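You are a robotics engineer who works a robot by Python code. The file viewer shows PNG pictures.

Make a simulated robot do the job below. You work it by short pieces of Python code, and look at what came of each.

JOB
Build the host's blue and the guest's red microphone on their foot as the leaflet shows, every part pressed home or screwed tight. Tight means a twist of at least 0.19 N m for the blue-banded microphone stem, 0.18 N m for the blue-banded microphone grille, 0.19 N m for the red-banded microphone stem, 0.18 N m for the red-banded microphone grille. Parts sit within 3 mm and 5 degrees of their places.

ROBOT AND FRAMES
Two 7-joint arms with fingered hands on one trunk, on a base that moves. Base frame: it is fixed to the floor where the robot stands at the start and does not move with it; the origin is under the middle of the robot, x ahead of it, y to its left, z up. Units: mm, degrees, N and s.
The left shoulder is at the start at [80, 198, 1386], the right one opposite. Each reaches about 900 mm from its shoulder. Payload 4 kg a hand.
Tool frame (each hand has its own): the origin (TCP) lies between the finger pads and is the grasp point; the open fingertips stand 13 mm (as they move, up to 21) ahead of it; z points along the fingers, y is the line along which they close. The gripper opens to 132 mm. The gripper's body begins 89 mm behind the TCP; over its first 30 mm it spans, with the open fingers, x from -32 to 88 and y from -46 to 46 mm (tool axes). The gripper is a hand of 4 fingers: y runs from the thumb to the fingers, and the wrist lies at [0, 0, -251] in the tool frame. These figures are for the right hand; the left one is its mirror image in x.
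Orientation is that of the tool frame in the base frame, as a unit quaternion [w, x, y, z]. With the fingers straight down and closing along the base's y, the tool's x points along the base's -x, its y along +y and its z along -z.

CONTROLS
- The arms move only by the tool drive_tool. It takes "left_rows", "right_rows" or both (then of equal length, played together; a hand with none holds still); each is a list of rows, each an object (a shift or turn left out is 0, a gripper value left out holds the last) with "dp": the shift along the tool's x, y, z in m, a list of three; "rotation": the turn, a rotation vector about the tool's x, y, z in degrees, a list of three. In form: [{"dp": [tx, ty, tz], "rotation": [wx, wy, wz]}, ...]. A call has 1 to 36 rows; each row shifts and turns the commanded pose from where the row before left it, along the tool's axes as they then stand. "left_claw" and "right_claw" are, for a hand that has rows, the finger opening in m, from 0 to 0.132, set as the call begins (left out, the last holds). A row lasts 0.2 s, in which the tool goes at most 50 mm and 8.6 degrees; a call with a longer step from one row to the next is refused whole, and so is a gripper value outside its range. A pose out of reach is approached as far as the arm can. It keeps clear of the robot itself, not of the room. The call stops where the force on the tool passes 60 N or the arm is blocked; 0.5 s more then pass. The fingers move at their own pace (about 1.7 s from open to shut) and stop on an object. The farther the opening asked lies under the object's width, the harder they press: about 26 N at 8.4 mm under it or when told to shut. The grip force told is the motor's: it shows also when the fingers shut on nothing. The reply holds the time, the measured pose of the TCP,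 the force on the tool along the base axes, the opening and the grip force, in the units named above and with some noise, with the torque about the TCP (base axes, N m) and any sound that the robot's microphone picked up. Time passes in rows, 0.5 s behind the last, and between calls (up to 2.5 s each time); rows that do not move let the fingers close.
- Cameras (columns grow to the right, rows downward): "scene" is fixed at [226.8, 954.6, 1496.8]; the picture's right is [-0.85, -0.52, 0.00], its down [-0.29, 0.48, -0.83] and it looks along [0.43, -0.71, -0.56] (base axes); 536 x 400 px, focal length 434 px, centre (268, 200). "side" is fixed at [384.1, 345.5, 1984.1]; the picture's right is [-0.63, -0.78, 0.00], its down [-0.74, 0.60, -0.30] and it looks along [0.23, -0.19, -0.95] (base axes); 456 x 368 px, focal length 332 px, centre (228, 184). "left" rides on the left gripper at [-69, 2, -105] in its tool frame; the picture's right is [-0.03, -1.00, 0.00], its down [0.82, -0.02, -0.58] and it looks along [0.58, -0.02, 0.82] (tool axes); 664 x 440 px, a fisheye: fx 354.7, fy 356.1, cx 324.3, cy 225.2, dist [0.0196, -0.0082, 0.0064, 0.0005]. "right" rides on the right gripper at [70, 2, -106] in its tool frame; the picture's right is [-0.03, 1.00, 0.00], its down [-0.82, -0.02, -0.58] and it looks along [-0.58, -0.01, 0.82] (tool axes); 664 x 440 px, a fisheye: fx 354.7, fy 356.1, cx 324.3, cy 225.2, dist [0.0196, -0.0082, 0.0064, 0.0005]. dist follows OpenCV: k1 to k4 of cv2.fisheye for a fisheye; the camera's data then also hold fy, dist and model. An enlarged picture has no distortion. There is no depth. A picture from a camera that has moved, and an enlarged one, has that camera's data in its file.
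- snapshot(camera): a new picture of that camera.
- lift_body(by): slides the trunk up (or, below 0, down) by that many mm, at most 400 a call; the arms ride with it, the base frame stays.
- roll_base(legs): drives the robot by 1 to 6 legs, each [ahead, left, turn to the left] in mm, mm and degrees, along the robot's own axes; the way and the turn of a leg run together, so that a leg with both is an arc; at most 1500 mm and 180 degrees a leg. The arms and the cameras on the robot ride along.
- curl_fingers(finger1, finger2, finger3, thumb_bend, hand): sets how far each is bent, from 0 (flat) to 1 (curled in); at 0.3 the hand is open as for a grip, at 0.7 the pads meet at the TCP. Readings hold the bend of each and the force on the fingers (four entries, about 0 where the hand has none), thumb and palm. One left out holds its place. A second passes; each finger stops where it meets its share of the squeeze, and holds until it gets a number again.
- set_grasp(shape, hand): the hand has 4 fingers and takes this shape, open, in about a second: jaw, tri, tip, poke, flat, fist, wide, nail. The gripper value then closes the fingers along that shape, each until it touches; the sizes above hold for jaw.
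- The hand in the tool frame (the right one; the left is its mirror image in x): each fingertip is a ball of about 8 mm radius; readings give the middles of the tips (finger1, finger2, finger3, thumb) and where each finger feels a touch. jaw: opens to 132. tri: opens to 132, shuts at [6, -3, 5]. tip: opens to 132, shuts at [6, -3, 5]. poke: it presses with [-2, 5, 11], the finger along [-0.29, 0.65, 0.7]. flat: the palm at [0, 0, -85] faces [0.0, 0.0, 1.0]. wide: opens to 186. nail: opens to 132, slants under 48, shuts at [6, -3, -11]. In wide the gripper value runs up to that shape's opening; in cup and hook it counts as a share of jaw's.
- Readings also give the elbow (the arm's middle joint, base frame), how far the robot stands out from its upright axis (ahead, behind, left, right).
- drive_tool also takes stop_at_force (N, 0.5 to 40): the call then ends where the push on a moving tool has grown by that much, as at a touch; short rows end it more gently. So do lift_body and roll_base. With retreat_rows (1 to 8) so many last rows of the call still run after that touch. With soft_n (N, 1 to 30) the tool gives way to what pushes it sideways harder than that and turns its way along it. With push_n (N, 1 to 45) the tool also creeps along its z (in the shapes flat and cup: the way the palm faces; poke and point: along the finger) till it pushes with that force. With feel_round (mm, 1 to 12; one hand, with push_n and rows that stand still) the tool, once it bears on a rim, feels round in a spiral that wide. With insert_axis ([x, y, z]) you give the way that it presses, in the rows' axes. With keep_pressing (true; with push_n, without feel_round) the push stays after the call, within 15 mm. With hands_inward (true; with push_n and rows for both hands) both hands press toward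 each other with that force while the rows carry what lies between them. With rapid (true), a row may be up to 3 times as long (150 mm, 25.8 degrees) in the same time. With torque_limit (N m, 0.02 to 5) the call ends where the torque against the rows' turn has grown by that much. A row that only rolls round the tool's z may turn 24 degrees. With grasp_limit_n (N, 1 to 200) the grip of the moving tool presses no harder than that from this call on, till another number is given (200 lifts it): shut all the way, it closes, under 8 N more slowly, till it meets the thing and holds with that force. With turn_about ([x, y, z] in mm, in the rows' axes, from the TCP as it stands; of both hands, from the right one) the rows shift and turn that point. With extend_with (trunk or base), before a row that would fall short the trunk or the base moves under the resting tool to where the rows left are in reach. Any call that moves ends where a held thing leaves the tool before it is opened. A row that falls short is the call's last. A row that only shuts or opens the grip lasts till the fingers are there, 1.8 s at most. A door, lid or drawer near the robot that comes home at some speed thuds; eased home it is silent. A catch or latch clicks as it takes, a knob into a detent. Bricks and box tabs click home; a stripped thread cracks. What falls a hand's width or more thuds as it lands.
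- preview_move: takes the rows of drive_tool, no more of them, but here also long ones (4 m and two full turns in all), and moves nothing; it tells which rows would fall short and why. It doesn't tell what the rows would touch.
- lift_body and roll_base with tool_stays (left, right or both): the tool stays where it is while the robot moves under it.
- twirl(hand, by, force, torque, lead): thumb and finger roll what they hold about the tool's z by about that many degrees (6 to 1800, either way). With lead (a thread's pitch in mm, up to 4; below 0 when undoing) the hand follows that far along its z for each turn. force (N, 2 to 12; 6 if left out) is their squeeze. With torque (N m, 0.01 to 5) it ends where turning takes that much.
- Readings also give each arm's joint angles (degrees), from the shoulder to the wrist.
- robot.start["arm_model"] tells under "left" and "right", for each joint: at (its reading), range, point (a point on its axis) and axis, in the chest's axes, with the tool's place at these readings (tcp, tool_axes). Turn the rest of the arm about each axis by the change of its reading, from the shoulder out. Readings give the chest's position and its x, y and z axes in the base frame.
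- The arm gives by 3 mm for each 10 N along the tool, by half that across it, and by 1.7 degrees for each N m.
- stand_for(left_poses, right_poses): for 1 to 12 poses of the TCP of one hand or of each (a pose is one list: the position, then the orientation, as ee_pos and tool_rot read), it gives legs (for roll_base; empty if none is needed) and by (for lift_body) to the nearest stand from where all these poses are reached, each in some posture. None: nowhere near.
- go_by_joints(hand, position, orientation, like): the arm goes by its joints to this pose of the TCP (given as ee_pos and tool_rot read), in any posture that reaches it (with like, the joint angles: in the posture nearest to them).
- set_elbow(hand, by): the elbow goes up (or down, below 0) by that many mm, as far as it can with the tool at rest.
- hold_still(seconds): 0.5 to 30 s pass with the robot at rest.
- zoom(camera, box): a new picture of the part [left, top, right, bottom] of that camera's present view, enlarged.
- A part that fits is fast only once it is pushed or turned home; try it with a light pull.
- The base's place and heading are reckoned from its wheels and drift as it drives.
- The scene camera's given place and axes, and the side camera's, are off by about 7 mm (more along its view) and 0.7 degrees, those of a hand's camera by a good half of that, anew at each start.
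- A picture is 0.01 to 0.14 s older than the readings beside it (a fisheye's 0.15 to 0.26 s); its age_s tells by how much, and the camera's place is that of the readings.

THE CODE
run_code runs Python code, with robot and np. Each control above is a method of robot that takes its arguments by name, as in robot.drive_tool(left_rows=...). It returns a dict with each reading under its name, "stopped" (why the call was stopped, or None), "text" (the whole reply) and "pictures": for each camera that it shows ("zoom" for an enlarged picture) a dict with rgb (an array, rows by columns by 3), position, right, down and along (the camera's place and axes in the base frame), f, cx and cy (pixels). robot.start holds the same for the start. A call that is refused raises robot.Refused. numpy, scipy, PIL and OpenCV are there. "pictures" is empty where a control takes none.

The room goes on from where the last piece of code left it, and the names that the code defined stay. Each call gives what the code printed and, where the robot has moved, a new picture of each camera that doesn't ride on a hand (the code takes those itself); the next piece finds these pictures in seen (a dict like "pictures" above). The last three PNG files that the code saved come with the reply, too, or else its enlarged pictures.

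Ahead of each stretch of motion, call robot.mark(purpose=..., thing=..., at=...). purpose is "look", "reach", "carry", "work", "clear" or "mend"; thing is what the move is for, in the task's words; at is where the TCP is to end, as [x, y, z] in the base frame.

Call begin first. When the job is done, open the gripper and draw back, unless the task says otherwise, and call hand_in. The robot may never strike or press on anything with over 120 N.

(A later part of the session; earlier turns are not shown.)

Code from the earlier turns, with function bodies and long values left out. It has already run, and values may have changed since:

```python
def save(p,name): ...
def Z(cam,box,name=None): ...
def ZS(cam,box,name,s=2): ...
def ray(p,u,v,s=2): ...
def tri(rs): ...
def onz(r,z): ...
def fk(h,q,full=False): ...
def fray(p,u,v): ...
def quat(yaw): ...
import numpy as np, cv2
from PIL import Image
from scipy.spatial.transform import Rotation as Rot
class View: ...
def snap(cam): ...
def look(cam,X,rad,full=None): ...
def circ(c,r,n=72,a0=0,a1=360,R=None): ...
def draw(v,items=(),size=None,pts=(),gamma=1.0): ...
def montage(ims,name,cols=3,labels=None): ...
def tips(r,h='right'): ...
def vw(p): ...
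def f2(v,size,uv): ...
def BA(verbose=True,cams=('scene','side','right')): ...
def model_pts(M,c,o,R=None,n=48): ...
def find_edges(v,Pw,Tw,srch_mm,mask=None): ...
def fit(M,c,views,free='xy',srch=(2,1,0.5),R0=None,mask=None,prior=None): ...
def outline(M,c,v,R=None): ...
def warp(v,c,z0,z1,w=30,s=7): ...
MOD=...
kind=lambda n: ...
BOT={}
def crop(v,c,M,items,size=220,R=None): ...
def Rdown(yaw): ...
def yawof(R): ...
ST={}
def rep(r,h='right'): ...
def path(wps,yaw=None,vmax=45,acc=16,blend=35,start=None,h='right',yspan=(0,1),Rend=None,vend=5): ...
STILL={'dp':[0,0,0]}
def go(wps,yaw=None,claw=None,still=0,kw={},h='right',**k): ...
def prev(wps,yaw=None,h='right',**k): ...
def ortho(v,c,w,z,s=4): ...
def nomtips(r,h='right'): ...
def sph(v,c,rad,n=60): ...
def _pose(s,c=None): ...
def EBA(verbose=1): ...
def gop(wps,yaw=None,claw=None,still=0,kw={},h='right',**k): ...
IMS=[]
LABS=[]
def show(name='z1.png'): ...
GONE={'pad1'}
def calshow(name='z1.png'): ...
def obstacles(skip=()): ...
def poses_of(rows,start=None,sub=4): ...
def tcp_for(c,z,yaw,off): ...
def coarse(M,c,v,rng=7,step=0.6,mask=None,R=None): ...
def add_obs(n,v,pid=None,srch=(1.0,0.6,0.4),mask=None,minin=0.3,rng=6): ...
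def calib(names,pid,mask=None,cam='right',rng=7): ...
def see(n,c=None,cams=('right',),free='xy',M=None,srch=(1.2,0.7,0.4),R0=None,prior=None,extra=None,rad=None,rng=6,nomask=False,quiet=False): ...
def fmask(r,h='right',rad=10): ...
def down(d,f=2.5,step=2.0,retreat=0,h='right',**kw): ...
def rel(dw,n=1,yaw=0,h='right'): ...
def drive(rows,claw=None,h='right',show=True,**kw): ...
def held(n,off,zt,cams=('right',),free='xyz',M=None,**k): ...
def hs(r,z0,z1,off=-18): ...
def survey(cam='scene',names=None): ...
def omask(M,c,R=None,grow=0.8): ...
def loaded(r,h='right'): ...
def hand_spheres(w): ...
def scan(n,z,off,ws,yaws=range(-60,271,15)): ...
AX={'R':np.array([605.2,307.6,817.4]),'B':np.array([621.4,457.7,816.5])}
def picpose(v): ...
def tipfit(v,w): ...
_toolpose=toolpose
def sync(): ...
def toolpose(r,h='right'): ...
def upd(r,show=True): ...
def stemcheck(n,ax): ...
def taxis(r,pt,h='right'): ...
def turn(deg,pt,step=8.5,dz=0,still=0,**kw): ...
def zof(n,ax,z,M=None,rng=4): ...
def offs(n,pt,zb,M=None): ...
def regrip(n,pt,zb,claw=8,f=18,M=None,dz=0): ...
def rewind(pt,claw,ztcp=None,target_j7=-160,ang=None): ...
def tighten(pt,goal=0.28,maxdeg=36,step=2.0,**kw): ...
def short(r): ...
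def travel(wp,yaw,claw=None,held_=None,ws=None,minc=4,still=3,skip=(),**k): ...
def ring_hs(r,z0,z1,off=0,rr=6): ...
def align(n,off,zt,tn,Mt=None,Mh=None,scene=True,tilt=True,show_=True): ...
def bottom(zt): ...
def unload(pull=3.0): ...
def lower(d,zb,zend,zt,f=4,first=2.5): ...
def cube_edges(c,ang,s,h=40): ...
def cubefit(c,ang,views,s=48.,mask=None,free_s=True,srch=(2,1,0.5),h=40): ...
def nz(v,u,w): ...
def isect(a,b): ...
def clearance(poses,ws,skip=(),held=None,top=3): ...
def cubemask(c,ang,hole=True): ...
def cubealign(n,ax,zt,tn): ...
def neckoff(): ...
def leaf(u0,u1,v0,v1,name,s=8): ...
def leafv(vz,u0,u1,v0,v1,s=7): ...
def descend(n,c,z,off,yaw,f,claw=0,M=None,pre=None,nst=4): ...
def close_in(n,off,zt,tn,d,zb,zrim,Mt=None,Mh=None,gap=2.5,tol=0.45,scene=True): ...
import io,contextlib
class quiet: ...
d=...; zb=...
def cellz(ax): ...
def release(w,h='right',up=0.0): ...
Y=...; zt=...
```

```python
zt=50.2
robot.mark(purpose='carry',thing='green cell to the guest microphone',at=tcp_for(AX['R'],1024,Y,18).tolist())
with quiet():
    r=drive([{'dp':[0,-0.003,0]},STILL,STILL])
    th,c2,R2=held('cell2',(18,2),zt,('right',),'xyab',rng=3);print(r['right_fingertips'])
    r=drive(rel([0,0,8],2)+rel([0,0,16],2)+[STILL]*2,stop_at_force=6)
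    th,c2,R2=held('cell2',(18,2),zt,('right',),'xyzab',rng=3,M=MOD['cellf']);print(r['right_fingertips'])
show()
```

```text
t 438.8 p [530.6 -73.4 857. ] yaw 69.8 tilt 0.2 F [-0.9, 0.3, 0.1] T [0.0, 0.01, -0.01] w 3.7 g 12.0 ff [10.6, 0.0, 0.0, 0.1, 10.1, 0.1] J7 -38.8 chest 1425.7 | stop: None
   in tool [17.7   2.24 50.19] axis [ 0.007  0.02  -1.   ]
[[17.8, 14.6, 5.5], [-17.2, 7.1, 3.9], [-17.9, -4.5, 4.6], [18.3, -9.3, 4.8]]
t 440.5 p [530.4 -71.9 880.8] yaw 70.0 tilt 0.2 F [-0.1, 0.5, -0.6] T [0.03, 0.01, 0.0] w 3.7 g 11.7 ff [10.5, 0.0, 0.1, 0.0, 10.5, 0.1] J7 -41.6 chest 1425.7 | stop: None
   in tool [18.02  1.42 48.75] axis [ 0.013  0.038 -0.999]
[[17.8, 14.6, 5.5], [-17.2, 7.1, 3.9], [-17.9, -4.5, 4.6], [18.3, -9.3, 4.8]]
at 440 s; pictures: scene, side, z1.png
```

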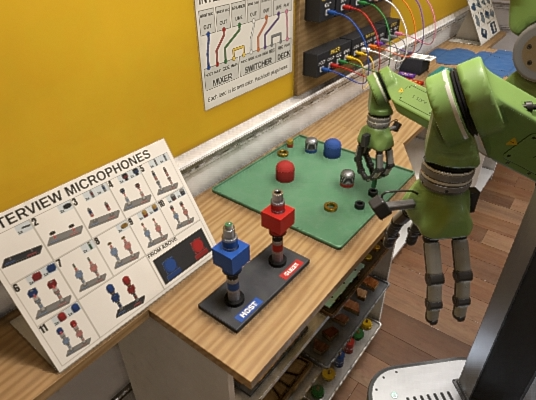

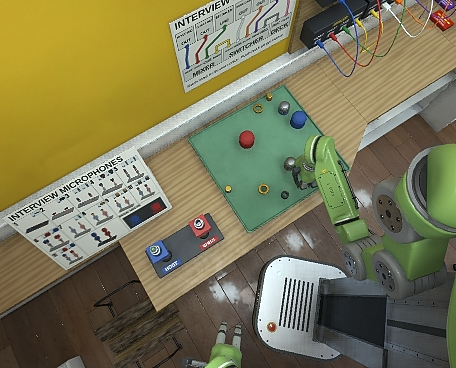

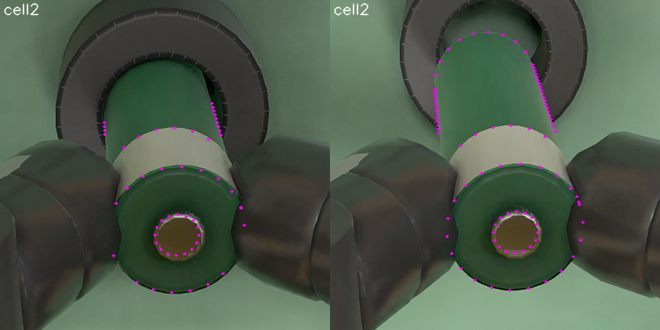

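```python
def plumb(Y,a):
    a=np.array(a)/np.linalg.norm(a);ax=np.cross(a,[0,0,-1.]);return Rdown(Y)@Rot.from_rotvec(ax).as_matrix()
BOT['holder2']=BOT['cell2'].copy();GONE.add('cell2');zt=49.8
Re=plumb(Y,[0.008,0.036,-1]);t=np.r_[AX['R'][:2],1011+9]-Re@np.array([17.8,1.4,zt]);p,R=toolpose(ST['r'])
with quiet():
    r=travel([[p[0]+25,p[1]+8,908],[685,50,965],[670,230,1080],[t[0]+4,t[1]-6,1086],t],Y,Rend=Re,held_=hs(7.1,0,45,17.5),vmax=34,acc=12,blend=40,minc=2)
    th,c2,R2=held('cell2',(17.8,1.4),zt,('right',),'xyzab',M=MOD['cellf'],rng=3);print('world axis',R2[:,2].round(3))
    d,zb,R2=align('cell2',(17.8,1.4),zt,'bodyr',Mt=MOD['top'],Mh=MOD['cellf']);print('world axis',R2[:,2].round(3))
```

```text
clear [('bodyr', 6.6), ('holder2', 8.6), ('grR', 33.7), ('cuber', 51.4)]
t 445.5 p [ 613.7  324.  1068.5] yaw 69.9 tilt 2.2 F [-0.3, -0.5, -0.7] T [0.02, -0.03, -0.04] w 3.7 g 12.0 ff [10.5, 0.0, 0.0, 0.1, 10.4, 0.0] J7 -8.9 chest 1425.9 | stop: None
   in tool [18.13  1.53 49.07] axis [ 0.009  0.035 -0.999]
world axis [ 0.001 -0.004  1.   ]
   in tool [17.95  1.53 49.81] axis [ 0.006  0.034 -0.999]
   hand [-0.35  1.09] scene [-1.12  5.52] => shift [-0.11  1.84] higher by 2.22 res [ 0.1  0.1  2.2 -0.8 -0.7] bottom z 1021.1
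world axis [ 0.003 -0.001  1.   ]
at 446 s; pictures: scene, side, z1.png
```

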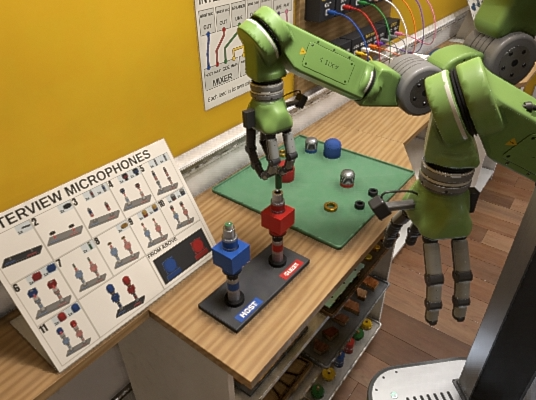

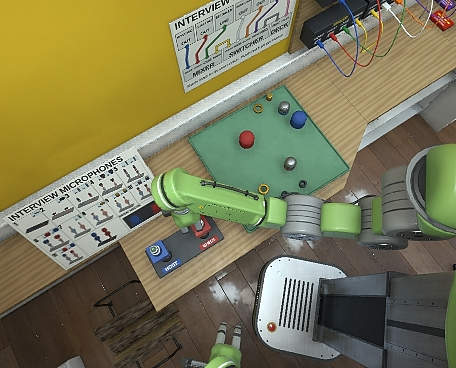

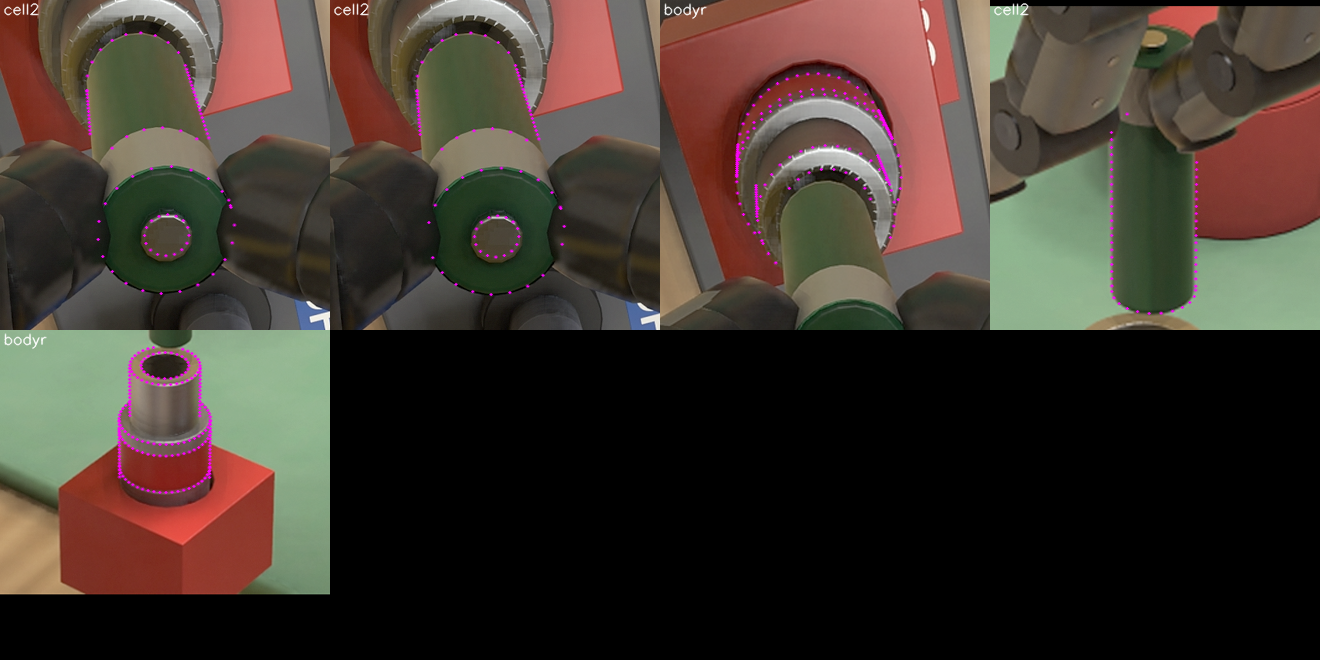

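```python
robot.mark(purpose='work',thing='green cell into the guest body',at=tcp_for(AX['R'],1024,Y,17.5).tolist())
with quiet():
    d,zb=close_in('cell2',(17.9,1.5),zt,'bodyr',d,zb,1011,MOD['top'],MOD['cellf'],gap=3)
    r=drive(rel([d[0],d[1],-0.5])+rel([0,0,-6],4)+rel([0,0,-30],8)+rel([0,0,-7],5),stop_at_force=2.5);print('bottom',bottom(zt))
    IMS.clear();LABS.clear()
    if bottom(zt)<978:
        robot.mark(purpose='clear',thing='green cell in the guest body',at=(toolpose(ST['r'])[0]+[0,0,25]).tolist())
        r=release(36,up=1.0);cellz('R');BOT['cellpr']=np.r_[AX['R'][:2],970.1]
show()
for n in('ring3','ring2'): scan(n,820.8,0,[14,34],range(-30,181,15))
```

```text
in tool [17.98  1.53 49.8 ] axis [ 0.006  0.035 -0.999]
   hand [0.55 0.51] scene [ 3.58 -2.75] => shift [ 0.65 -0.1 ] higher by -2.19 res [ 0.2  0.  -2.2 -1.2 -0.2] bottom z 1008.8
t 450.3 p [ 614.6  324.  1023.7] yaw 69.8 tilt 2.1 F [-0.3, 0.3, -0.8] T [0.0, -0.03, 0.02] w 4.4 g 12.1 ff [10.8, 0.1, 0.1, 0.1, 10.7, 0.0] J7 0.9 chest 1428.8 | stop: stopped in row 17 (right hand): the force on the tool changed by as much as was asked; the commanded pose now lies on the row's line, as far along as the tool got
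    right_touch: [[18.1, 9.0, 4.5], -, -, [18.3, -3.7, 5.3]] / right joints allow a turn about the tool's z of: [180.0, -190.0] / stops so far: 1 / stopped in row 17 (right hand): the force on the tool changed by as much as was asked; the commanded pose now lies on the row's line, as far along as the tool got
bottom 974.2
t 451.4 p [ 612.8  322.4 1024.1] yaw 69.8 tilt 2.3 F [0.5, 0.6, 0.4] T [0.02, -0.04, -0.02] w 25.6 g 0.0 ff [0.1, 0.1, 0.0, 0.1, 0.1, 0.0] J7 0.8 chest 1428.8 | stop: None
t 452.0 p [ 612.8  322.4 1024.1] yaw 69.8 tilt 2.3 F [-0.2, -0.3, -0.3] T [-0.03, -0.01, 0.0] w 36.7 g 0.0 ff [0.1, 0.0, 0.1, 0.1, 0.0, 0.0] J7 0.8 chest 1428.8 | stop: None
[array([-0.25, -0.  , 65.44]), array([-0.25, -0.  , 65.44]), array([-0.25,  0.  , 65.44]), array([-0.25, -0.  , 65.45]), array([-2.400e-01, -1.000e-02,  6.624e+01]), array([-2.400e-01,  1.000e-02,  6.685e+01])]
ring3 0 -30:17 -15:20 0:27 15:35 30:40 45:38 60:31 75:24 90:18 105:18 120:22 135:20 150:17 165:20 180:27
ring2 0 -30:4 -15:1 0:5 15:6 30:1 45:-6 60:-9 75:-8 90:-8 105:-9 120:-6 135:-18 150:-29 165:-35 180:-36
at 452 s; pictures: scene, side, z1.png
```

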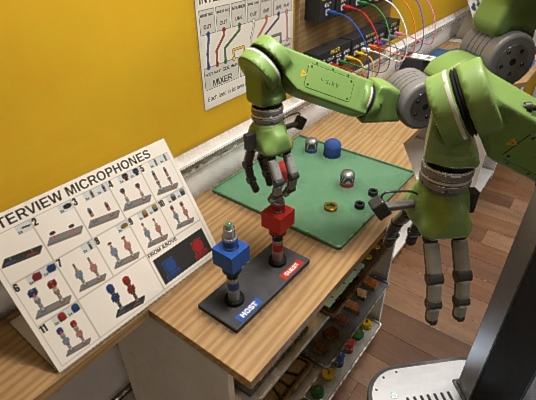

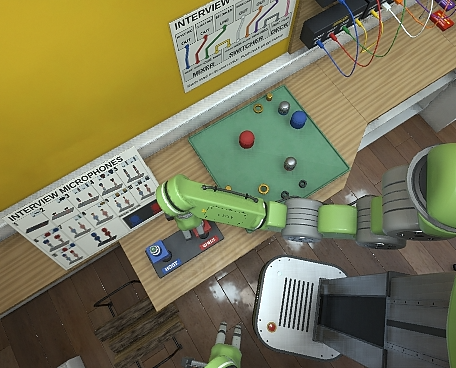

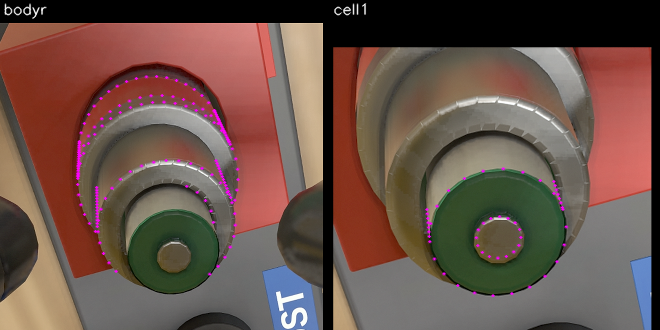

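```python
print(zof('cellpb','B',969.6,M=MOD['celltop'],rng=3)-zof('bodyb','B',905.5,M=MOD['top'],rng=2))
with quiet():
    p,R=toolpose(ST['r']);n='ring3';Y=55;t=tcp_for(BOT[n],850,Y,0)
    robot.mark(purpose='reach',thing='gold ring for the guest microphone',at=[t[0],t[1],821])
    r=travel([p+[0,0,28],[680,190,1020],[660,60,920],[t[0]+6,t[1]+2,880],t],Y,claw=36,vmax=34,acc=12,blend=30,minc=1,yspan=(0.1,0.95))
    if not r['stopped']:
        c,_,_=see(n);c[2]=807.0
        if np.linalg.norm(c-BOT[n])<5:
            t=tcp_for(c,821,Y,0);d=t-toolpose(r)[0]
            r=drive(rel([d[0],d[1],-8],2)+rel([0,0,d[2]+12],4)+rel([0,0,-5],3),stop_at_force=2);r=drive([STILL]*2,show=False)
            print(toolpose(r)[0],_toolpose(r)[0],r['right_finger forces'],r.get('right_touch'));e=offs(n,[0,0,0],807.0)
print(zof('cellpr','R',970.1,M=MOD['celltop'],rng=3)-zof('bodyr','R',906,M=MOD['top'],rng=2))
show()
```

```text
z of cellpb 968.92 inl 0.48
    z of bodyb 905.28 inl 0.42
63.63763436596878
   clear [('bodyr', 5.7), ('cellpr', 6.7), ('ring3', 21.6), ('holder1', 41.3)]
t 455.9 p [601.4  34.3 849.6] yaw 55.1 tilt 0.5 F [-0.5, -0.2, -0.4] T [-0.02, -0.01, 0.01] w 36.7 g 0.0 ff [0.1, 0.0, 0.0, 0.0, 0.0, 0.1] J7 1.5 chest 1428.6 | stop: None
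t 458.5 p [598.   36.4 820.9] yaw 55.1 tilt 0.3 F [-1.2, -0.1, 1.3] T [0.03, 0.04, -0.01] w 36.7 g 0.2 ff [1.0, 0.0, 0.0, 0.0, 0.0, 0.0] J7 5.2 chest 1428.6 | stop: stopped in row 9 (right hand): the force on the tool changed by as much as was asked; the commanded pose now lies on the row's line, as far along as the tool got
    right_touch: [[20.8, 26.3, 13.6], -, -, -] / right joints allow a turn about the tool's z of: [170.0, -180.0] / stops so far: 1 / stopped in row 9 (right hand): the force on the tool changed by as much as was asked; the commanded pose now lies on the row's line, as far along as the tool got
[597.97577467  36.46306068 820.86982619] [595.5  38.7 820.2] [1.0, 0.0, 0.1, 0.0, 0.1, 0.1] [[21.2, 25.7, 14.2], None, None, None]
    off [ 1.17 -0.67]
    z of cellpr 969.89 inl 0.52
    z of bodyr 906.33 inl 0.55
63.560157976072446
at 459 s; pictures: scene, side, 1213_zoom.png, 1215_zoom.png, 1217_zoom.png
```

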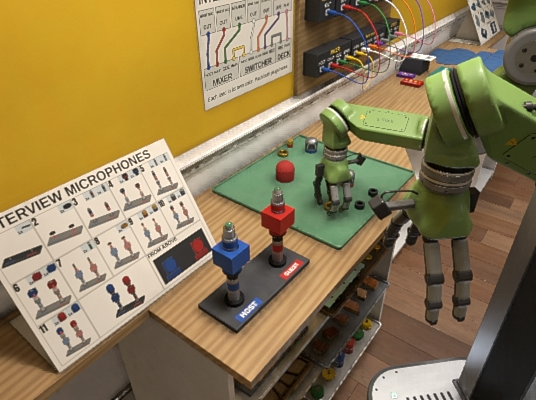

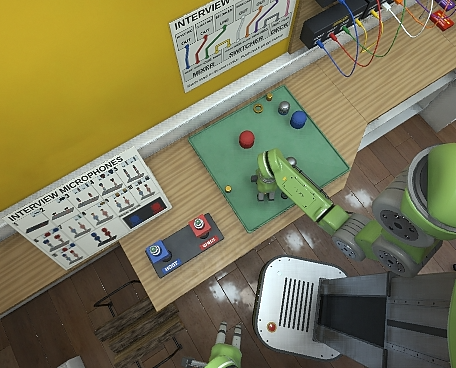

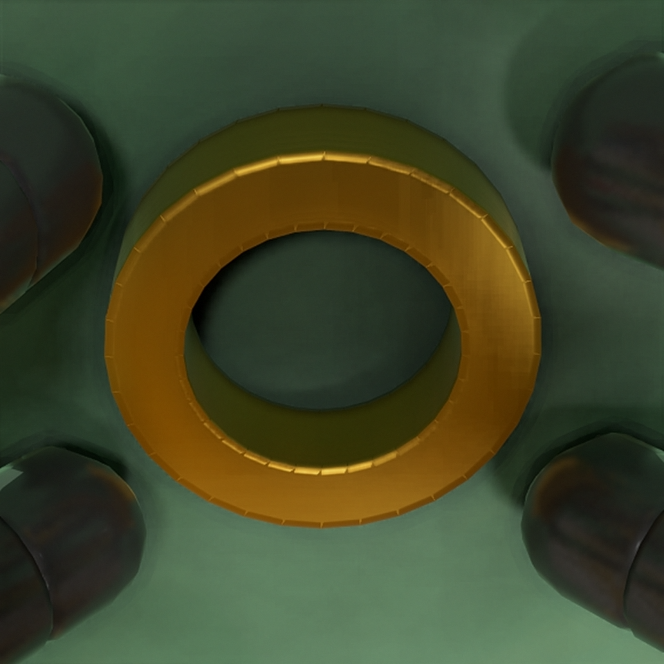

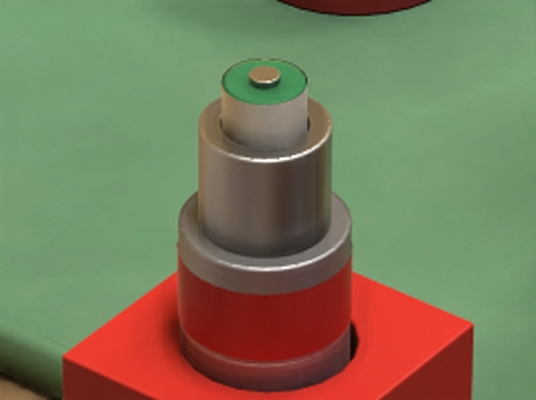

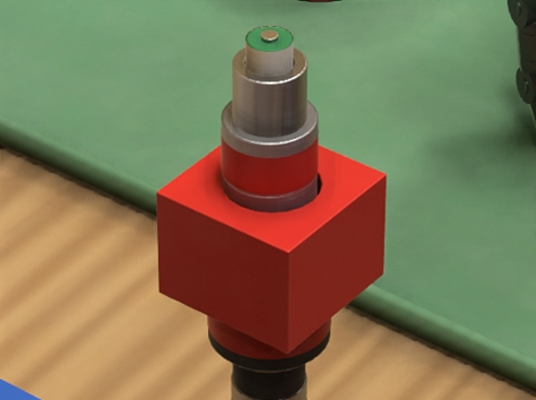

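```python
MOD['ring']['piv']=8
MOD['topc']=dict(seg=[(0,14.9,60,84.5),(0,11.4,84.5,105),(0,7.1,105,113)],circ=[(14.9,65.3),(14.9,79.8),(14.9,84.3),(11.3,105),(7.1,113.1)],h=113,mid=96)
with quiet():
    r=drive([{'dp':[e[0]/1000,e[1]/1000,-0.0005]}]+[STILL]*5,claw=0,grasp_limit_n=12);print(r['right_fingertips'])
    zt=13.8;th,c2,R2=held('ring3',0,zt,('right',),'xyzab',rng=3)
    assert min(r['right_finger forces'][i] for i in(0,1,2,4))>4
    GONE.add('ring3');p,R=toolpose(r);Y=65;t=np.r_[AX['R'][:2],1023+zt]
    robot.mark(purpose='carry',thing='gold ring to the guest microphone',at=np.r_[AX['R'][:2],1005].tolist())
    r=travel([[p[0]+4,p[1]+1,875],[680,100,950],[670,235,1056],[t[0]+4,t[1]-6,1060],t],Y,held_=ring_hs(19,4,14),vmax=34,acc=12,blend=35,minc=-3)
    d,zb,R2=align('ring3',0,zt,'bodyr',Mt=MOD['topc'],show_=False)
show()
```

```text
t 460.5 p [596.3  35.9 820.5] yaw 55.2 tilt 0.4 F [-0.4, 0.3, 0.1] T [-0.01, 0.03, 0.0] w 17.0 g 8.5 ff [10.6, 8.2, 9.9, 0.0, 7.6, 0.1] J7 5.0 chest 1428.6 | stop: None
[[17.9, 14.7, 4.4], [-17.3, 14.7, 4.2], [-17.8, -15.3, 5.2], [18.9, -13.0, 2.2]]
   in tool [-0.23  0.22 13.93] axis [-0.007  0.002 -1.   ]
   clear [('cellpr', 4.1), ('bodyr', 11.9), ('holder1', 32.9), ('cuber', 56.6)]
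t 465.0 p [ 609.5  308.8 1037.8] yaw 64.8 tilt 0.1 F [-0.4, 0.4, -0.6] T [0.01, -0.01, -0.02] w 17.2 g 8.2 ff [10.0, 6.6, 10.8, 0.0, 6.8, 0.0] J7 -2.0 chest 1423.7 | stop: None
   in tool [ 0.07  0.11 13.8 ] axis [-0.022  0.011 -1.   ]
   hand [-3.8   0.12] scene [-2.92 -1.7 ] => shift [-3.92 -0.32] higher by -0.98 res [ 0.  -0.  -1.  -0.2  0.1] bottom z 1023.0
at 465 s; pictures: scene, side, z1.png
```

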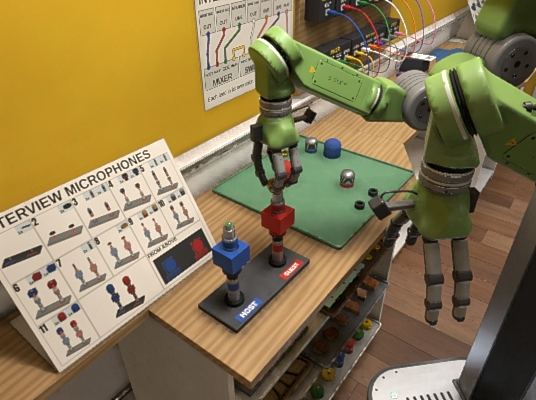

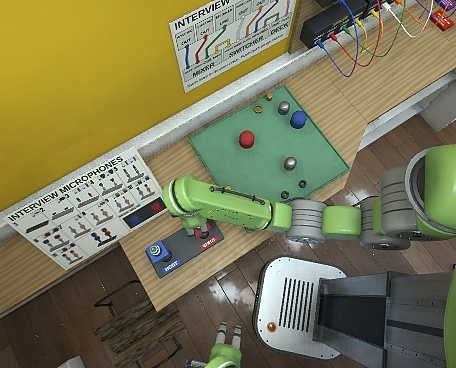

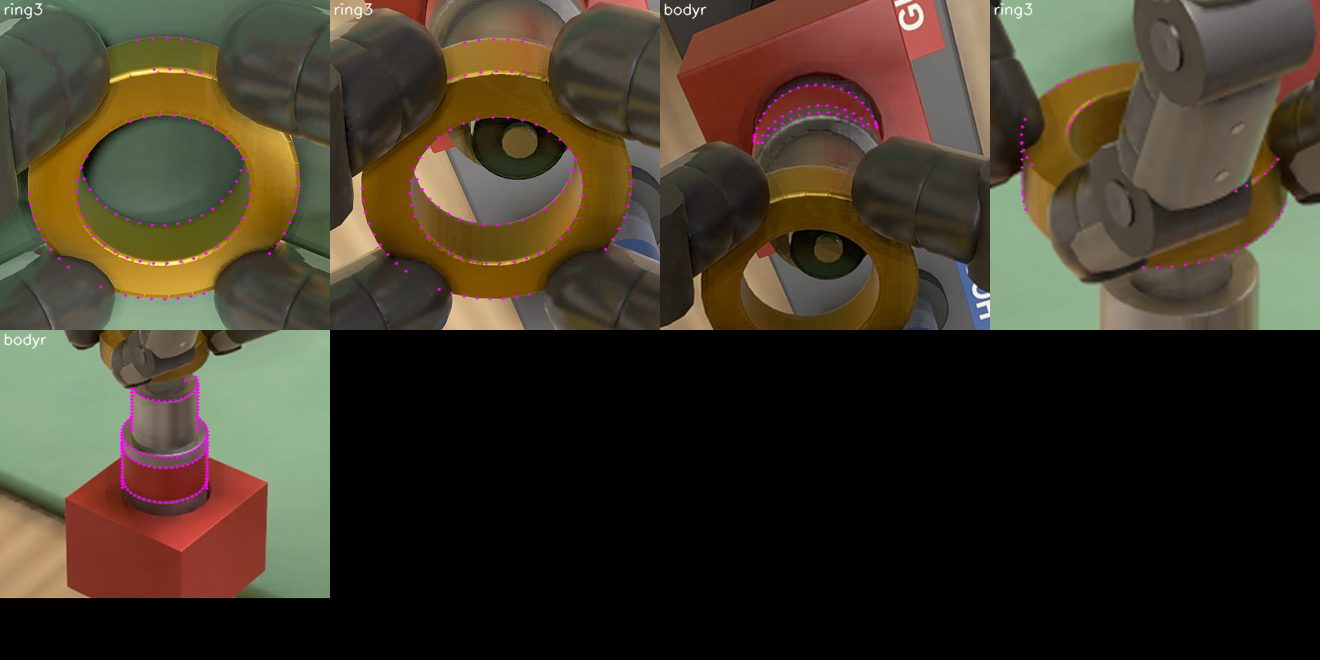

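```python
def omask(M,c,R=None,grow=0.8):
    R=np.eye(3) if R is None else R
    def m(v,Pw):
        ol=(v.pose()[0]-c)@R;P=(Pw-c)@R;D=ol-P;L=np.linalg.norm(D,axis=1);D/=L[:,None];ts=np.arange(0.5,220,0.7)
        Q=P[:,None,:]+D[:,None,:]*ts[None,:,None];rr=np.hypot(Q[...,0],Q[...,1]);vis=np.ones(len(P),bool)
        for ri,ro,z0,z1 in M['seg']+M.get('occ',[]):
            vis&=~((rr<ro+grow)&(rr>ri-grow)&(Q[...,2]>z0-grow)&(Q[...,2]<z1+grow)).any(1)
        return vis
    return m
def ringon(n,ax,d,zb):
    b='body'+ax.lower();zr=BOT[b][2]+105
    robot.mark(purpose='work',thing='gold ring onto the neck',at=np.r_[AX[ax][:2],1004].tolist())
    if np.linalg.norm(d)>2: drive(rel([d[0],d[1],-1]),show=False);d=np.zeros(2);zb-=1
    d,zb=close_in(n,0,zt,b,d,zb,zr,MOD['topc'],gap=3.5)
    r=drive(rel([d[0],d[1],-0.5])+rel([0,0,-6],4)+rel([0,0,-14],4)+rel([0,0,-8],5),stop_at_force=3);print('bottom',bottom(zt))
    if bottom(zt)<zr-17:
        r=drive([STILL]*6,push_n=10);print('bottom',bottom(zt));r=unload(0.5)
        robot.mark(purpose='clear',thing='gold ring',at=(toolpose(ST['r'])[0]+[0,0,45]).tolist())
        r=release(40);BOT['ring'+ax.lower()]=np.r_[AX[ax][:2],BOT[b][2]+84.5]
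        see('ring'+ax.lower(),free='xyz',rng=3);return True
with quiet(): ok=ringon('ring3','R',d,zb)
show()
for off in(0,-18): scan('ring2',820.8,off,[14,32] if off==0 else [0,48],range(-40,61,8))
scan('capR',807+17+5,-18,[0,36],range(-60,61,8));print(clearance([(tcp_for(BOT['ring2'],821,8,0),Rdown(8))],[32],skip=['ring2']))
```

```text
in tool [4.600e-01 1.000e-02 1.379e+01] axis [-0.04   0.025 -0.999]
   hand [1.15 0.73] scene [ 2.33 -1.4 ] => shift [0.98 0.19] higher by -1.18 res [ 0.1 -0.  -1.2 -0.4  0. ] bottom z 1015.0
t 468.9 p [ 603.4  307.9 1024.2] yaw 64.7 tilt 0.2 F [-0.1, -0.3, 0.4] T [0.01, -0.03, 0.01] w 16.6 g 10.3 ff [11.6, 8.9, 12.2, 0.0, 8.8, 0.0] J7 2.5 chest 1425.8 | stop: stopped in row 7 (right hand): the force on the tool changed by as much as was asked; the commanded pose now lies on the row's line, as far along as the tool got
    right_touch: [[15.1, 10.7, 5.0], [-15.3, 11.0, 5.8], [-15.3, -11.3, 3.8], [14.2, -9.5, 3.8]] / right joints allow a turn about the tool's z of: [170.0, -190.0] / stops so far: 1 / stopped in row 7 (right hand): the force on the tool changed by as much as was asked; the commanded pose now lies on the row's line, as far along as the tool got
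bottom 1010.5
ring2 0 -40:3 -32:5 -24:2 -16:2 -8:3 0:6 8:10 16:6 24:3 32:0 40:-4 48:-6 56:-8
ring2 -18 -40:16 -32:19 -24:12 -16:8 -8:4 0:1 8:-0 16:1 24:4 32:-3 40:-8 48:-11 56:-9
capR -18 -60:-12 -52:-8 -44:-10 -36:-8 -28:-4 -20:1 -12:5 -4:9 4:11 12:10 20:7 28:1 36:-5 44:-10 52:-15 60:-18
[('capR', 10.1), ('wall', 14.1), ('grB', 30.0)]
at 469 s; pictures: scene, side, z1.png
```

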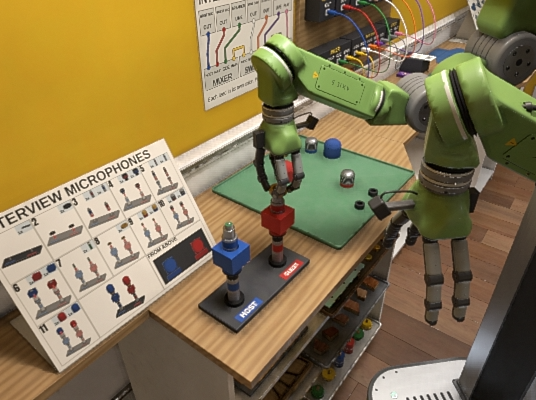

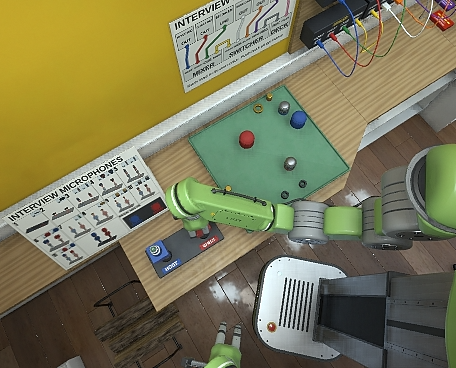

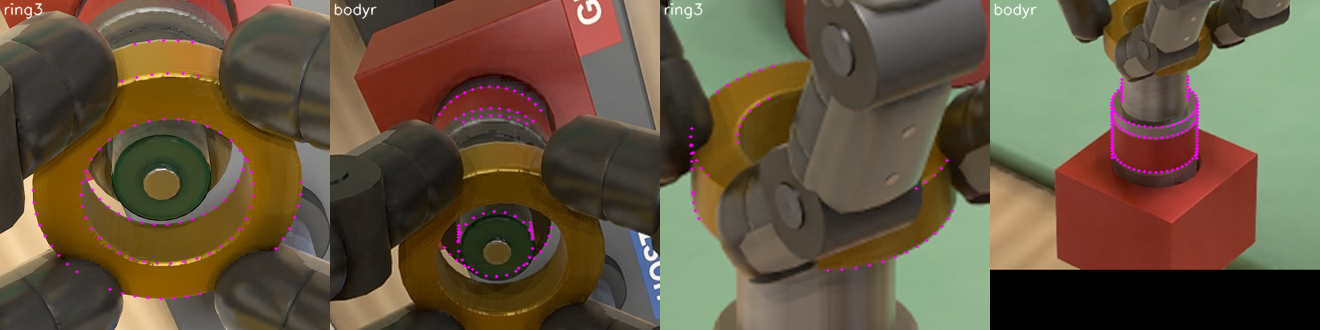

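```python
import inspect
r=upd(robot.hold_still(seconds=0.5))
print(zt, bottom(zt))
d,zb,R2=align('ring3',0,zt,'bodyr',Mt=MOD['topc'])
```

```text
t 469.4 p [ 603.3  307.7 1024.3] yaw 64.7 tilt 0.2 F [-0.2, -1.2, 1.5] T [0.03, 0.03, 0.01] w 16.1 g 7.9 ff [10.1, 7.6, 10.7, 0.1, 7.7, 0.1] J7 2.5 chest 1425.9 | stop: None
    left_mean force: [-0.02, -0.09, -0.13] / right_mean force: [0.01, -0.39, 0.76] / right_touch: [[14.5, 11.0, 5.7], [-15.4, 11.8, 5.1], [-14.5, -11.5, 5.6], [15.3, -10.6, 4.9]] / stops so far: 1
13.8 1010.6
see ring3 ('right',) [ 603.24  307.67 1010.48] d [ 0.01 -0.03  0.  ] tilt [-1.6 -0.7] med 0.07 inl 0.43
   in tool [ 0.02 -0.02 13.8 ] axis [-0.017  0.025 -1.   ]
see bodyr ('right',) [603.86 309.24 906.  ] d [-0.94  1.94  0.  ] tilt [0. 0.] med 0.11 inl 0.17
see ring3 ('scene',) [ 604.08  306.75 1010.48] d [ 0.84 -0.93  0.  ] tilt [0. 0.] med 0.06 inl 0.18
see bodyr ('scene',) [605.32 307.43 906.  ] d [0.52 0.13 0.  ] tilt [0. 0.] med 0.07 inl 0.35
   hand [0.62 1.56] scene [1.23 0.68] => shift [0.56 1.32] higher by -0.5 res [ 0.   0.  -0.5 -0.3 -0. ] bottom z 1010.0
at 469 s; pictures: scene, side, z1.png
```

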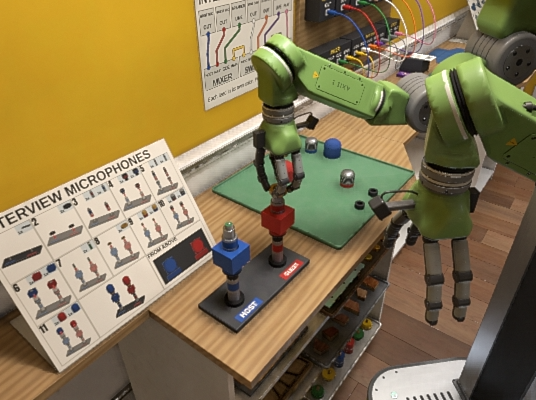

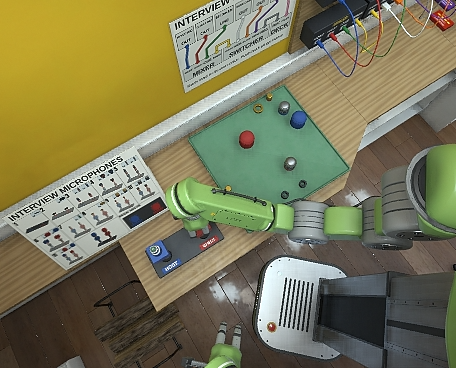

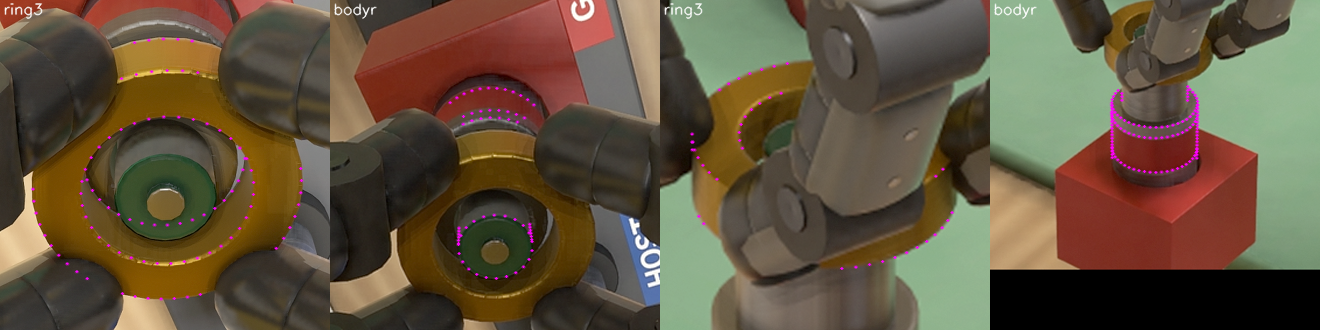

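```python
robot.mark(purpose='work',thing='gold ring onto the guest neck',at=[604,309,1004])
r=drive(rel([0.6,1.4,0.3])+[STILL]+rel([0,0,-6],4)+rel([0,0,-12],4)+rel([0,0,-6],4),stop_at_force=3);print('bottom',bottom(zt))
```

```text
t 472.8 p [ 603.7  310.  1004.6] yaw 64.9 tilt 0.3 F [0.1, -0.6, 0.7] T [0.04, 0.0, 0.01] w 16.9 g 12.3 ff [13.8, 10.8, 14.4, 0.0, 11.5, 0.1] J7 8.1 chest 1427.9 | stop: stopped in row 14 (right hand): the force on the tool changed by as much as was asked; the commanded pose now lies on the row's line, as far along as the tool got
    right_touch: [[14.9, 11.1, 4.2], [-14.8, 10.3, 4.7], [-15.5, -11.3, 4.4], [14.9, -10.4, 3.9]] / right joints allow a turn about the tool's z of: [170.0, -200.0] / stops so far: 1 / stopped in row 14 (right hand): the force on the tool changed by as much as was asked; the commanded pose now lies on the row's line, as far along as the tool got
bottom 990.8
at 473 s; pictures: scene, side
```

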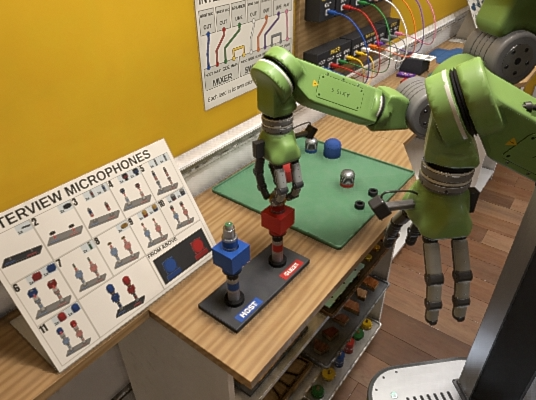

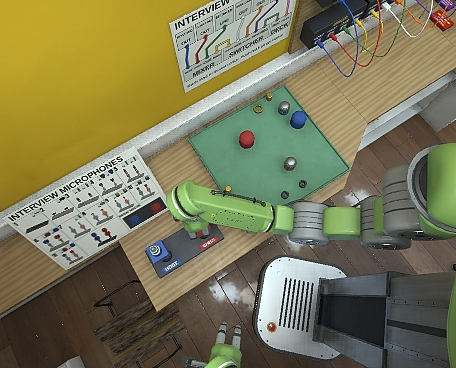

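```python
r=drive([STILL]*6,push_n=10);print('bottom',bottom(zt));r=unload(0.5)
robot.mark(purpose='clear',thing='gold ring',at=(toolpose(ST['r'])[0]+[0,0,45]).tolist())
r=release(40);BOT['ringr']=np.r_[AX['R'][:2],BOT['bodyr'][2]+84.5]
see('ringr',free='xyz',rng=3)
see('ringr',cams=('scene',),free='xyz',rng=3)
for n in ['ring2','capR','capB','grB','grR','foamB','foamR']:
    see(n,cams=('scene','side'),rng=6)
show()
```

```text
t 474.5 p [ 604.   309.7 1004.7] yaw 64.7 tilt 0.0 F [-0.9, -1.7, 10.1] T [0.05, -0.02, -0.01] w 17.9 g 13.0 ff [16.3, 12.0, 15.9, 0.1, 12.5, 0.0] J7 8.8 chest 1428.8 | stop: None
    left_mean force: [-0.07, -0.07, -0.4] / right_mean force: [-0.69, -2.37, 7.88] / right_touch: [[15.1, 11.0, 4.0], [-14.5, 10.6, 4.1], [-15.1, -10.4, 4.3], [15.4, -11.5, 4.0]] / right joints allow a turn about the tool's z of: [170.0, -200.0] / stops so far: 1
bottom 990.4
t 475.8 p [ 604.7  309.2 1003.7] yaw 64.8 tilt 0.1 F [0.4, -1.3, 0.4] T [0.05, 0.04, 0.0] w 17.4 g 8.9 ff [11.9, 9.4, 12.1, 0.0, 9.2, 0.0] J7 8.3 chest 1428.7 | stop: None
    left_mean force: [-0.37, 0.07, 0.22] / right_mean force: [-0.57, -1.39, 1.18] / right_touch: [[15.5, 10.8, 3.9], [-14.6, 10.6, 4.2], [-14.8, -11.2, 4.2], [15.6, -10.6, 3.2]] / right joints allow a turn about the tool's z of: [170.0, -200.0] / stops so far: 1
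    pull [-0.57, -1.39, 1.18]
t 477.3 p [ 604.9  309.7 1003.8] yaw 64.8 tilt 0.0 F [0.4, 0.0, 0.2] T [0.01, -0.01, -0.02] w 40.0 g 0.1 ff [0.1, 0.1, 0.1, 0.0, 0.0, 0.0] J7 8.4 chest 1428.7 | stop: None
    left_mean force: [-0.29, 0.09, 0.19] / right_mean force: [-0.35, -0.27, 0.66] / right joints allow a turn about the tool's z of: [170.0, -200.0] / stops so far: 1
see ringr ('right',) [604.57 308.47 991.08] d [-0.23  1.17  0.58] tilt [0. 0.] med 0.04 inl 0.74
see ringr ('scene',) [597.9  319.69 999.41] d [-6.9  12.39  8.91] tilt [0. 0.] med 0.05 inl 0.27
Traceback (most recent call last):
  File "code118", line 8, in <module>
    see(n,cams=('scene','side'),rng=6)
    ~~~^^^^^^^^^^^^^^^^^^^^^^^^^^^^^^^
ValueError: hidden
at 477 s; pictures: scene, side, 1273_zoom.png, 1275_zoom.png, 1277_zoom.png
```

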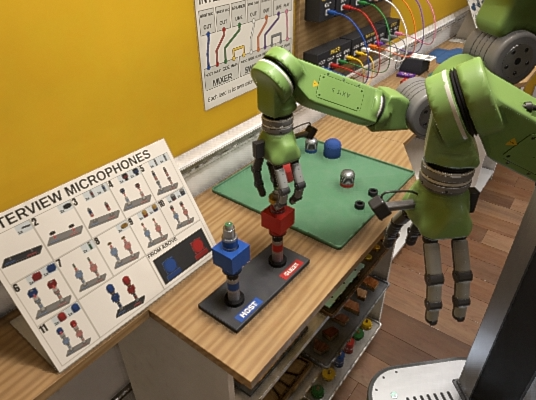

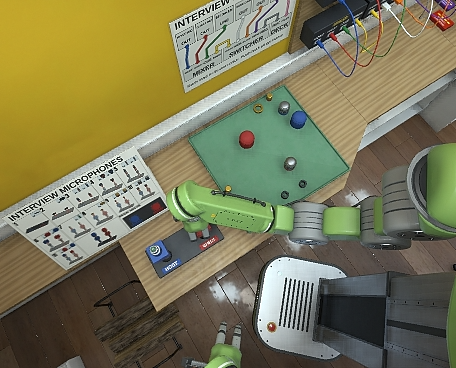

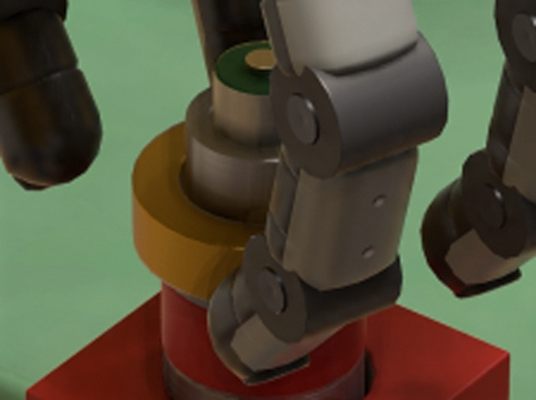

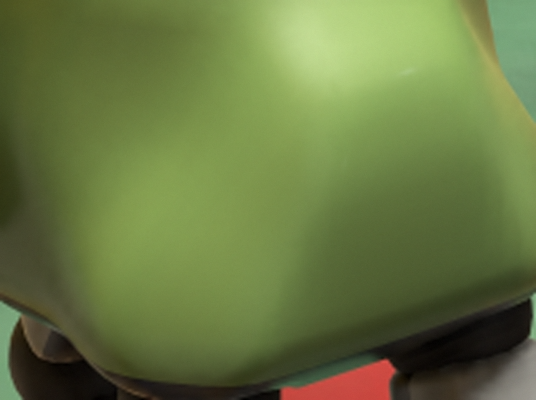

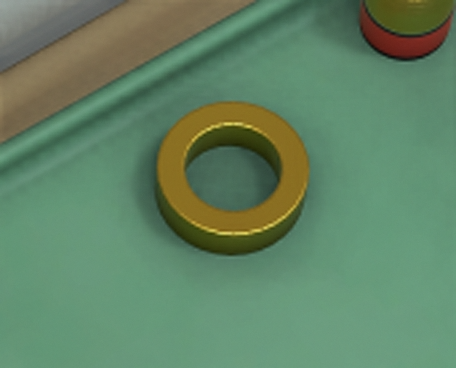

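```python
IMS.clear();LABS.clear()
for n in ['ring2','capR','capB','grB','grR','foamB','foamR']:
    see(n,cams=('side',),rng=6)
show()
scan('ring2',821,0,[32],range(-60,120,10))
scan('ring2',821,0,[36],range(-60,120,10))
scan('ring2',821,-18,[50],range(-60,120,10))
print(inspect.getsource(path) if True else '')
```

```text
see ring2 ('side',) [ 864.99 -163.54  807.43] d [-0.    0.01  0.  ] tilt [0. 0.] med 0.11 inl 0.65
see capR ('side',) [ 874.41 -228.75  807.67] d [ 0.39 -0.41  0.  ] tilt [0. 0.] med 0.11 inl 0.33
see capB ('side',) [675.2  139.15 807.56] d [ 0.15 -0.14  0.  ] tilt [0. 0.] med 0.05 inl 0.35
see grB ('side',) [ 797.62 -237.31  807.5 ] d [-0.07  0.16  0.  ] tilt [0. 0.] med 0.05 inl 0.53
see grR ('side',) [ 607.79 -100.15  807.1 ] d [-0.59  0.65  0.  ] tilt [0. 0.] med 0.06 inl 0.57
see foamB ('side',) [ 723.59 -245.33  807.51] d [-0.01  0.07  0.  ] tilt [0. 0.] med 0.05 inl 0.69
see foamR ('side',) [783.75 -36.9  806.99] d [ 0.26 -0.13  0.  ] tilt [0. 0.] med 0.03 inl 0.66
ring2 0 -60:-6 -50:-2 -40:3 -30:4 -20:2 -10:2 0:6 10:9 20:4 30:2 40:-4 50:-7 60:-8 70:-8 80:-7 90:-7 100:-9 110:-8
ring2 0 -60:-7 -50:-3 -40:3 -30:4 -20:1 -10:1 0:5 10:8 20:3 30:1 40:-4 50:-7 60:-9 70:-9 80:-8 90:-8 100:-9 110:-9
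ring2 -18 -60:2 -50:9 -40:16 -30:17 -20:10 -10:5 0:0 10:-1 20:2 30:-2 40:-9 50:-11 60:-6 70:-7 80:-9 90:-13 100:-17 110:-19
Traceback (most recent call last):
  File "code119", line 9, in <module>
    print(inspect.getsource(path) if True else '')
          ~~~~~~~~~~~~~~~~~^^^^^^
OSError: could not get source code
at 477 s; pictures: z1.png
```

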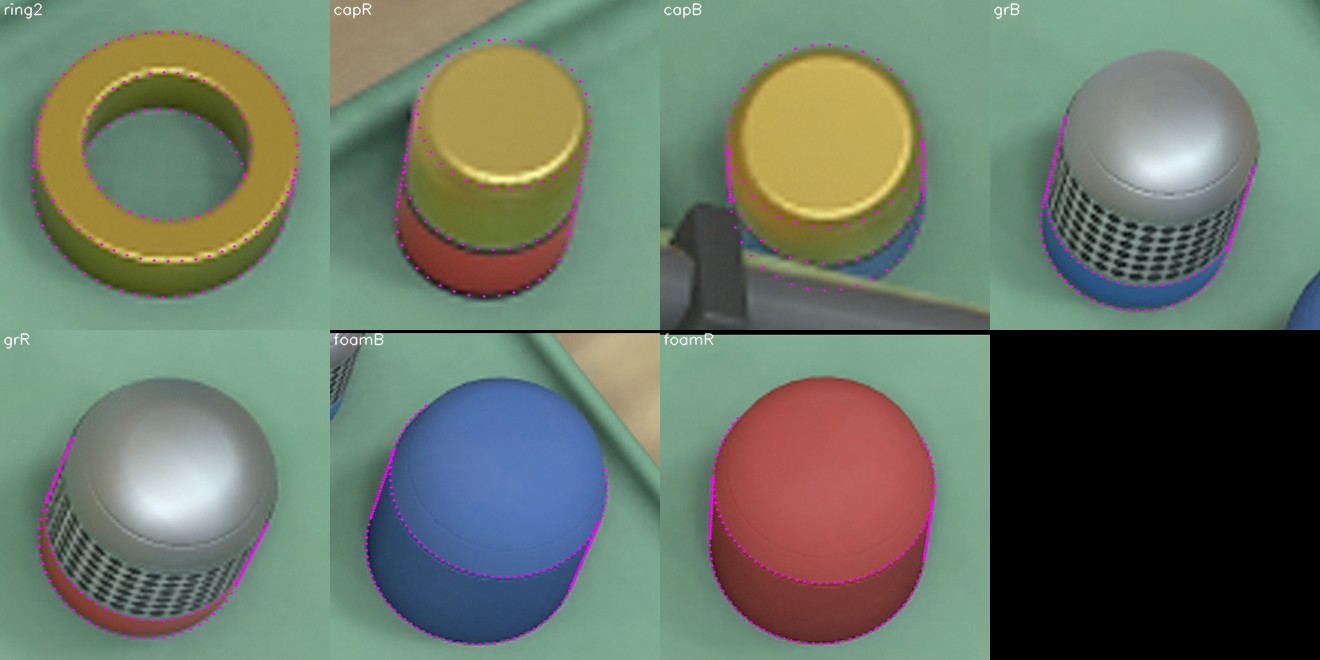

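```python
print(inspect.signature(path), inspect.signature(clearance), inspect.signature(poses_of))
for y in (4,6,8,10,12):
    print(y,clearance([(tcp_for(BOT['ring2'],821+dz,y,0),Rdown(y)) for dz in(0,20,40,70)],[32],skip=['ring2'],top=4))
def q_of(R):
    x,y,z,w=Rot.from_matrix(R).as_quat();return [w,x,y,z]
for z in (821,900,950):
    print(z,robot.stand_for(right_poses=[[865,-163.6,z]+q_of(Rdown(8))])['text'])
print(robot.stand_for(right_poses=[[865,-163.6,821]+q_of(Rdown(8)),[621.7,456.3,1030]+q_of(Rdown(85)),[621.7,456.3,1003]+q_of(Rdown(85))])['text'])
wp=[[605,310,1075],[700,230,1075],[800,0,1000],[865,-163.6,930]]
print(robot.preview_move(right_rows=path(wp,8,blend=50,yspan=(0.1,0.96)))['text'])
print(ST['r']['right_joint angles'], ST['r'].get('chest_position'))
```

```text
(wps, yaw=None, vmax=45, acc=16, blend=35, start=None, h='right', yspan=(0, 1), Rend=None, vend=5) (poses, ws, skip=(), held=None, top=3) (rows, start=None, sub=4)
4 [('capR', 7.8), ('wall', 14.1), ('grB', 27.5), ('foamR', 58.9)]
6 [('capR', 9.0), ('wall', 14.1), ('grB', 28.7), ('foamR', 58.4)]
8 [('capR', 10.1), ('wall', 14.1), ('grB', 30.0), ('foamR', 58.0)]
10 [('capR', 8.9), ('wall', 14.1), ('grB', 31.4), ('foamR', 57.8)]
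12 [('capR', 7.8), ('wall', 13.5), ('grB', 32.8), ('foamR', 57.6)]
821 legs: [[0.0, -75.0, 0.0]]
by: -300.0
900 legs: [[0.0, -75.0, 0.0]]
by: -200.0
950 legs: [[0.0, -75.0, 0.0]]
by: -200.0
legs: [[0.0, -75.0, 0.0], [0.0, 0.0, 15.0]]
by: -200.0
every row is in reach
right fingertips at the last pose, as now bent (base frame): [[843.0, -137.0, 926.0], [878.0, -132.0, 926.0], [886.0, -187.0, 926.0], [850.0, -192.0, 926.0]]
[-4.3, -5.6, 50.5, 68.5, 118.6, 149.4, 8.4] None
at 477 s; pictures: scene, side
```

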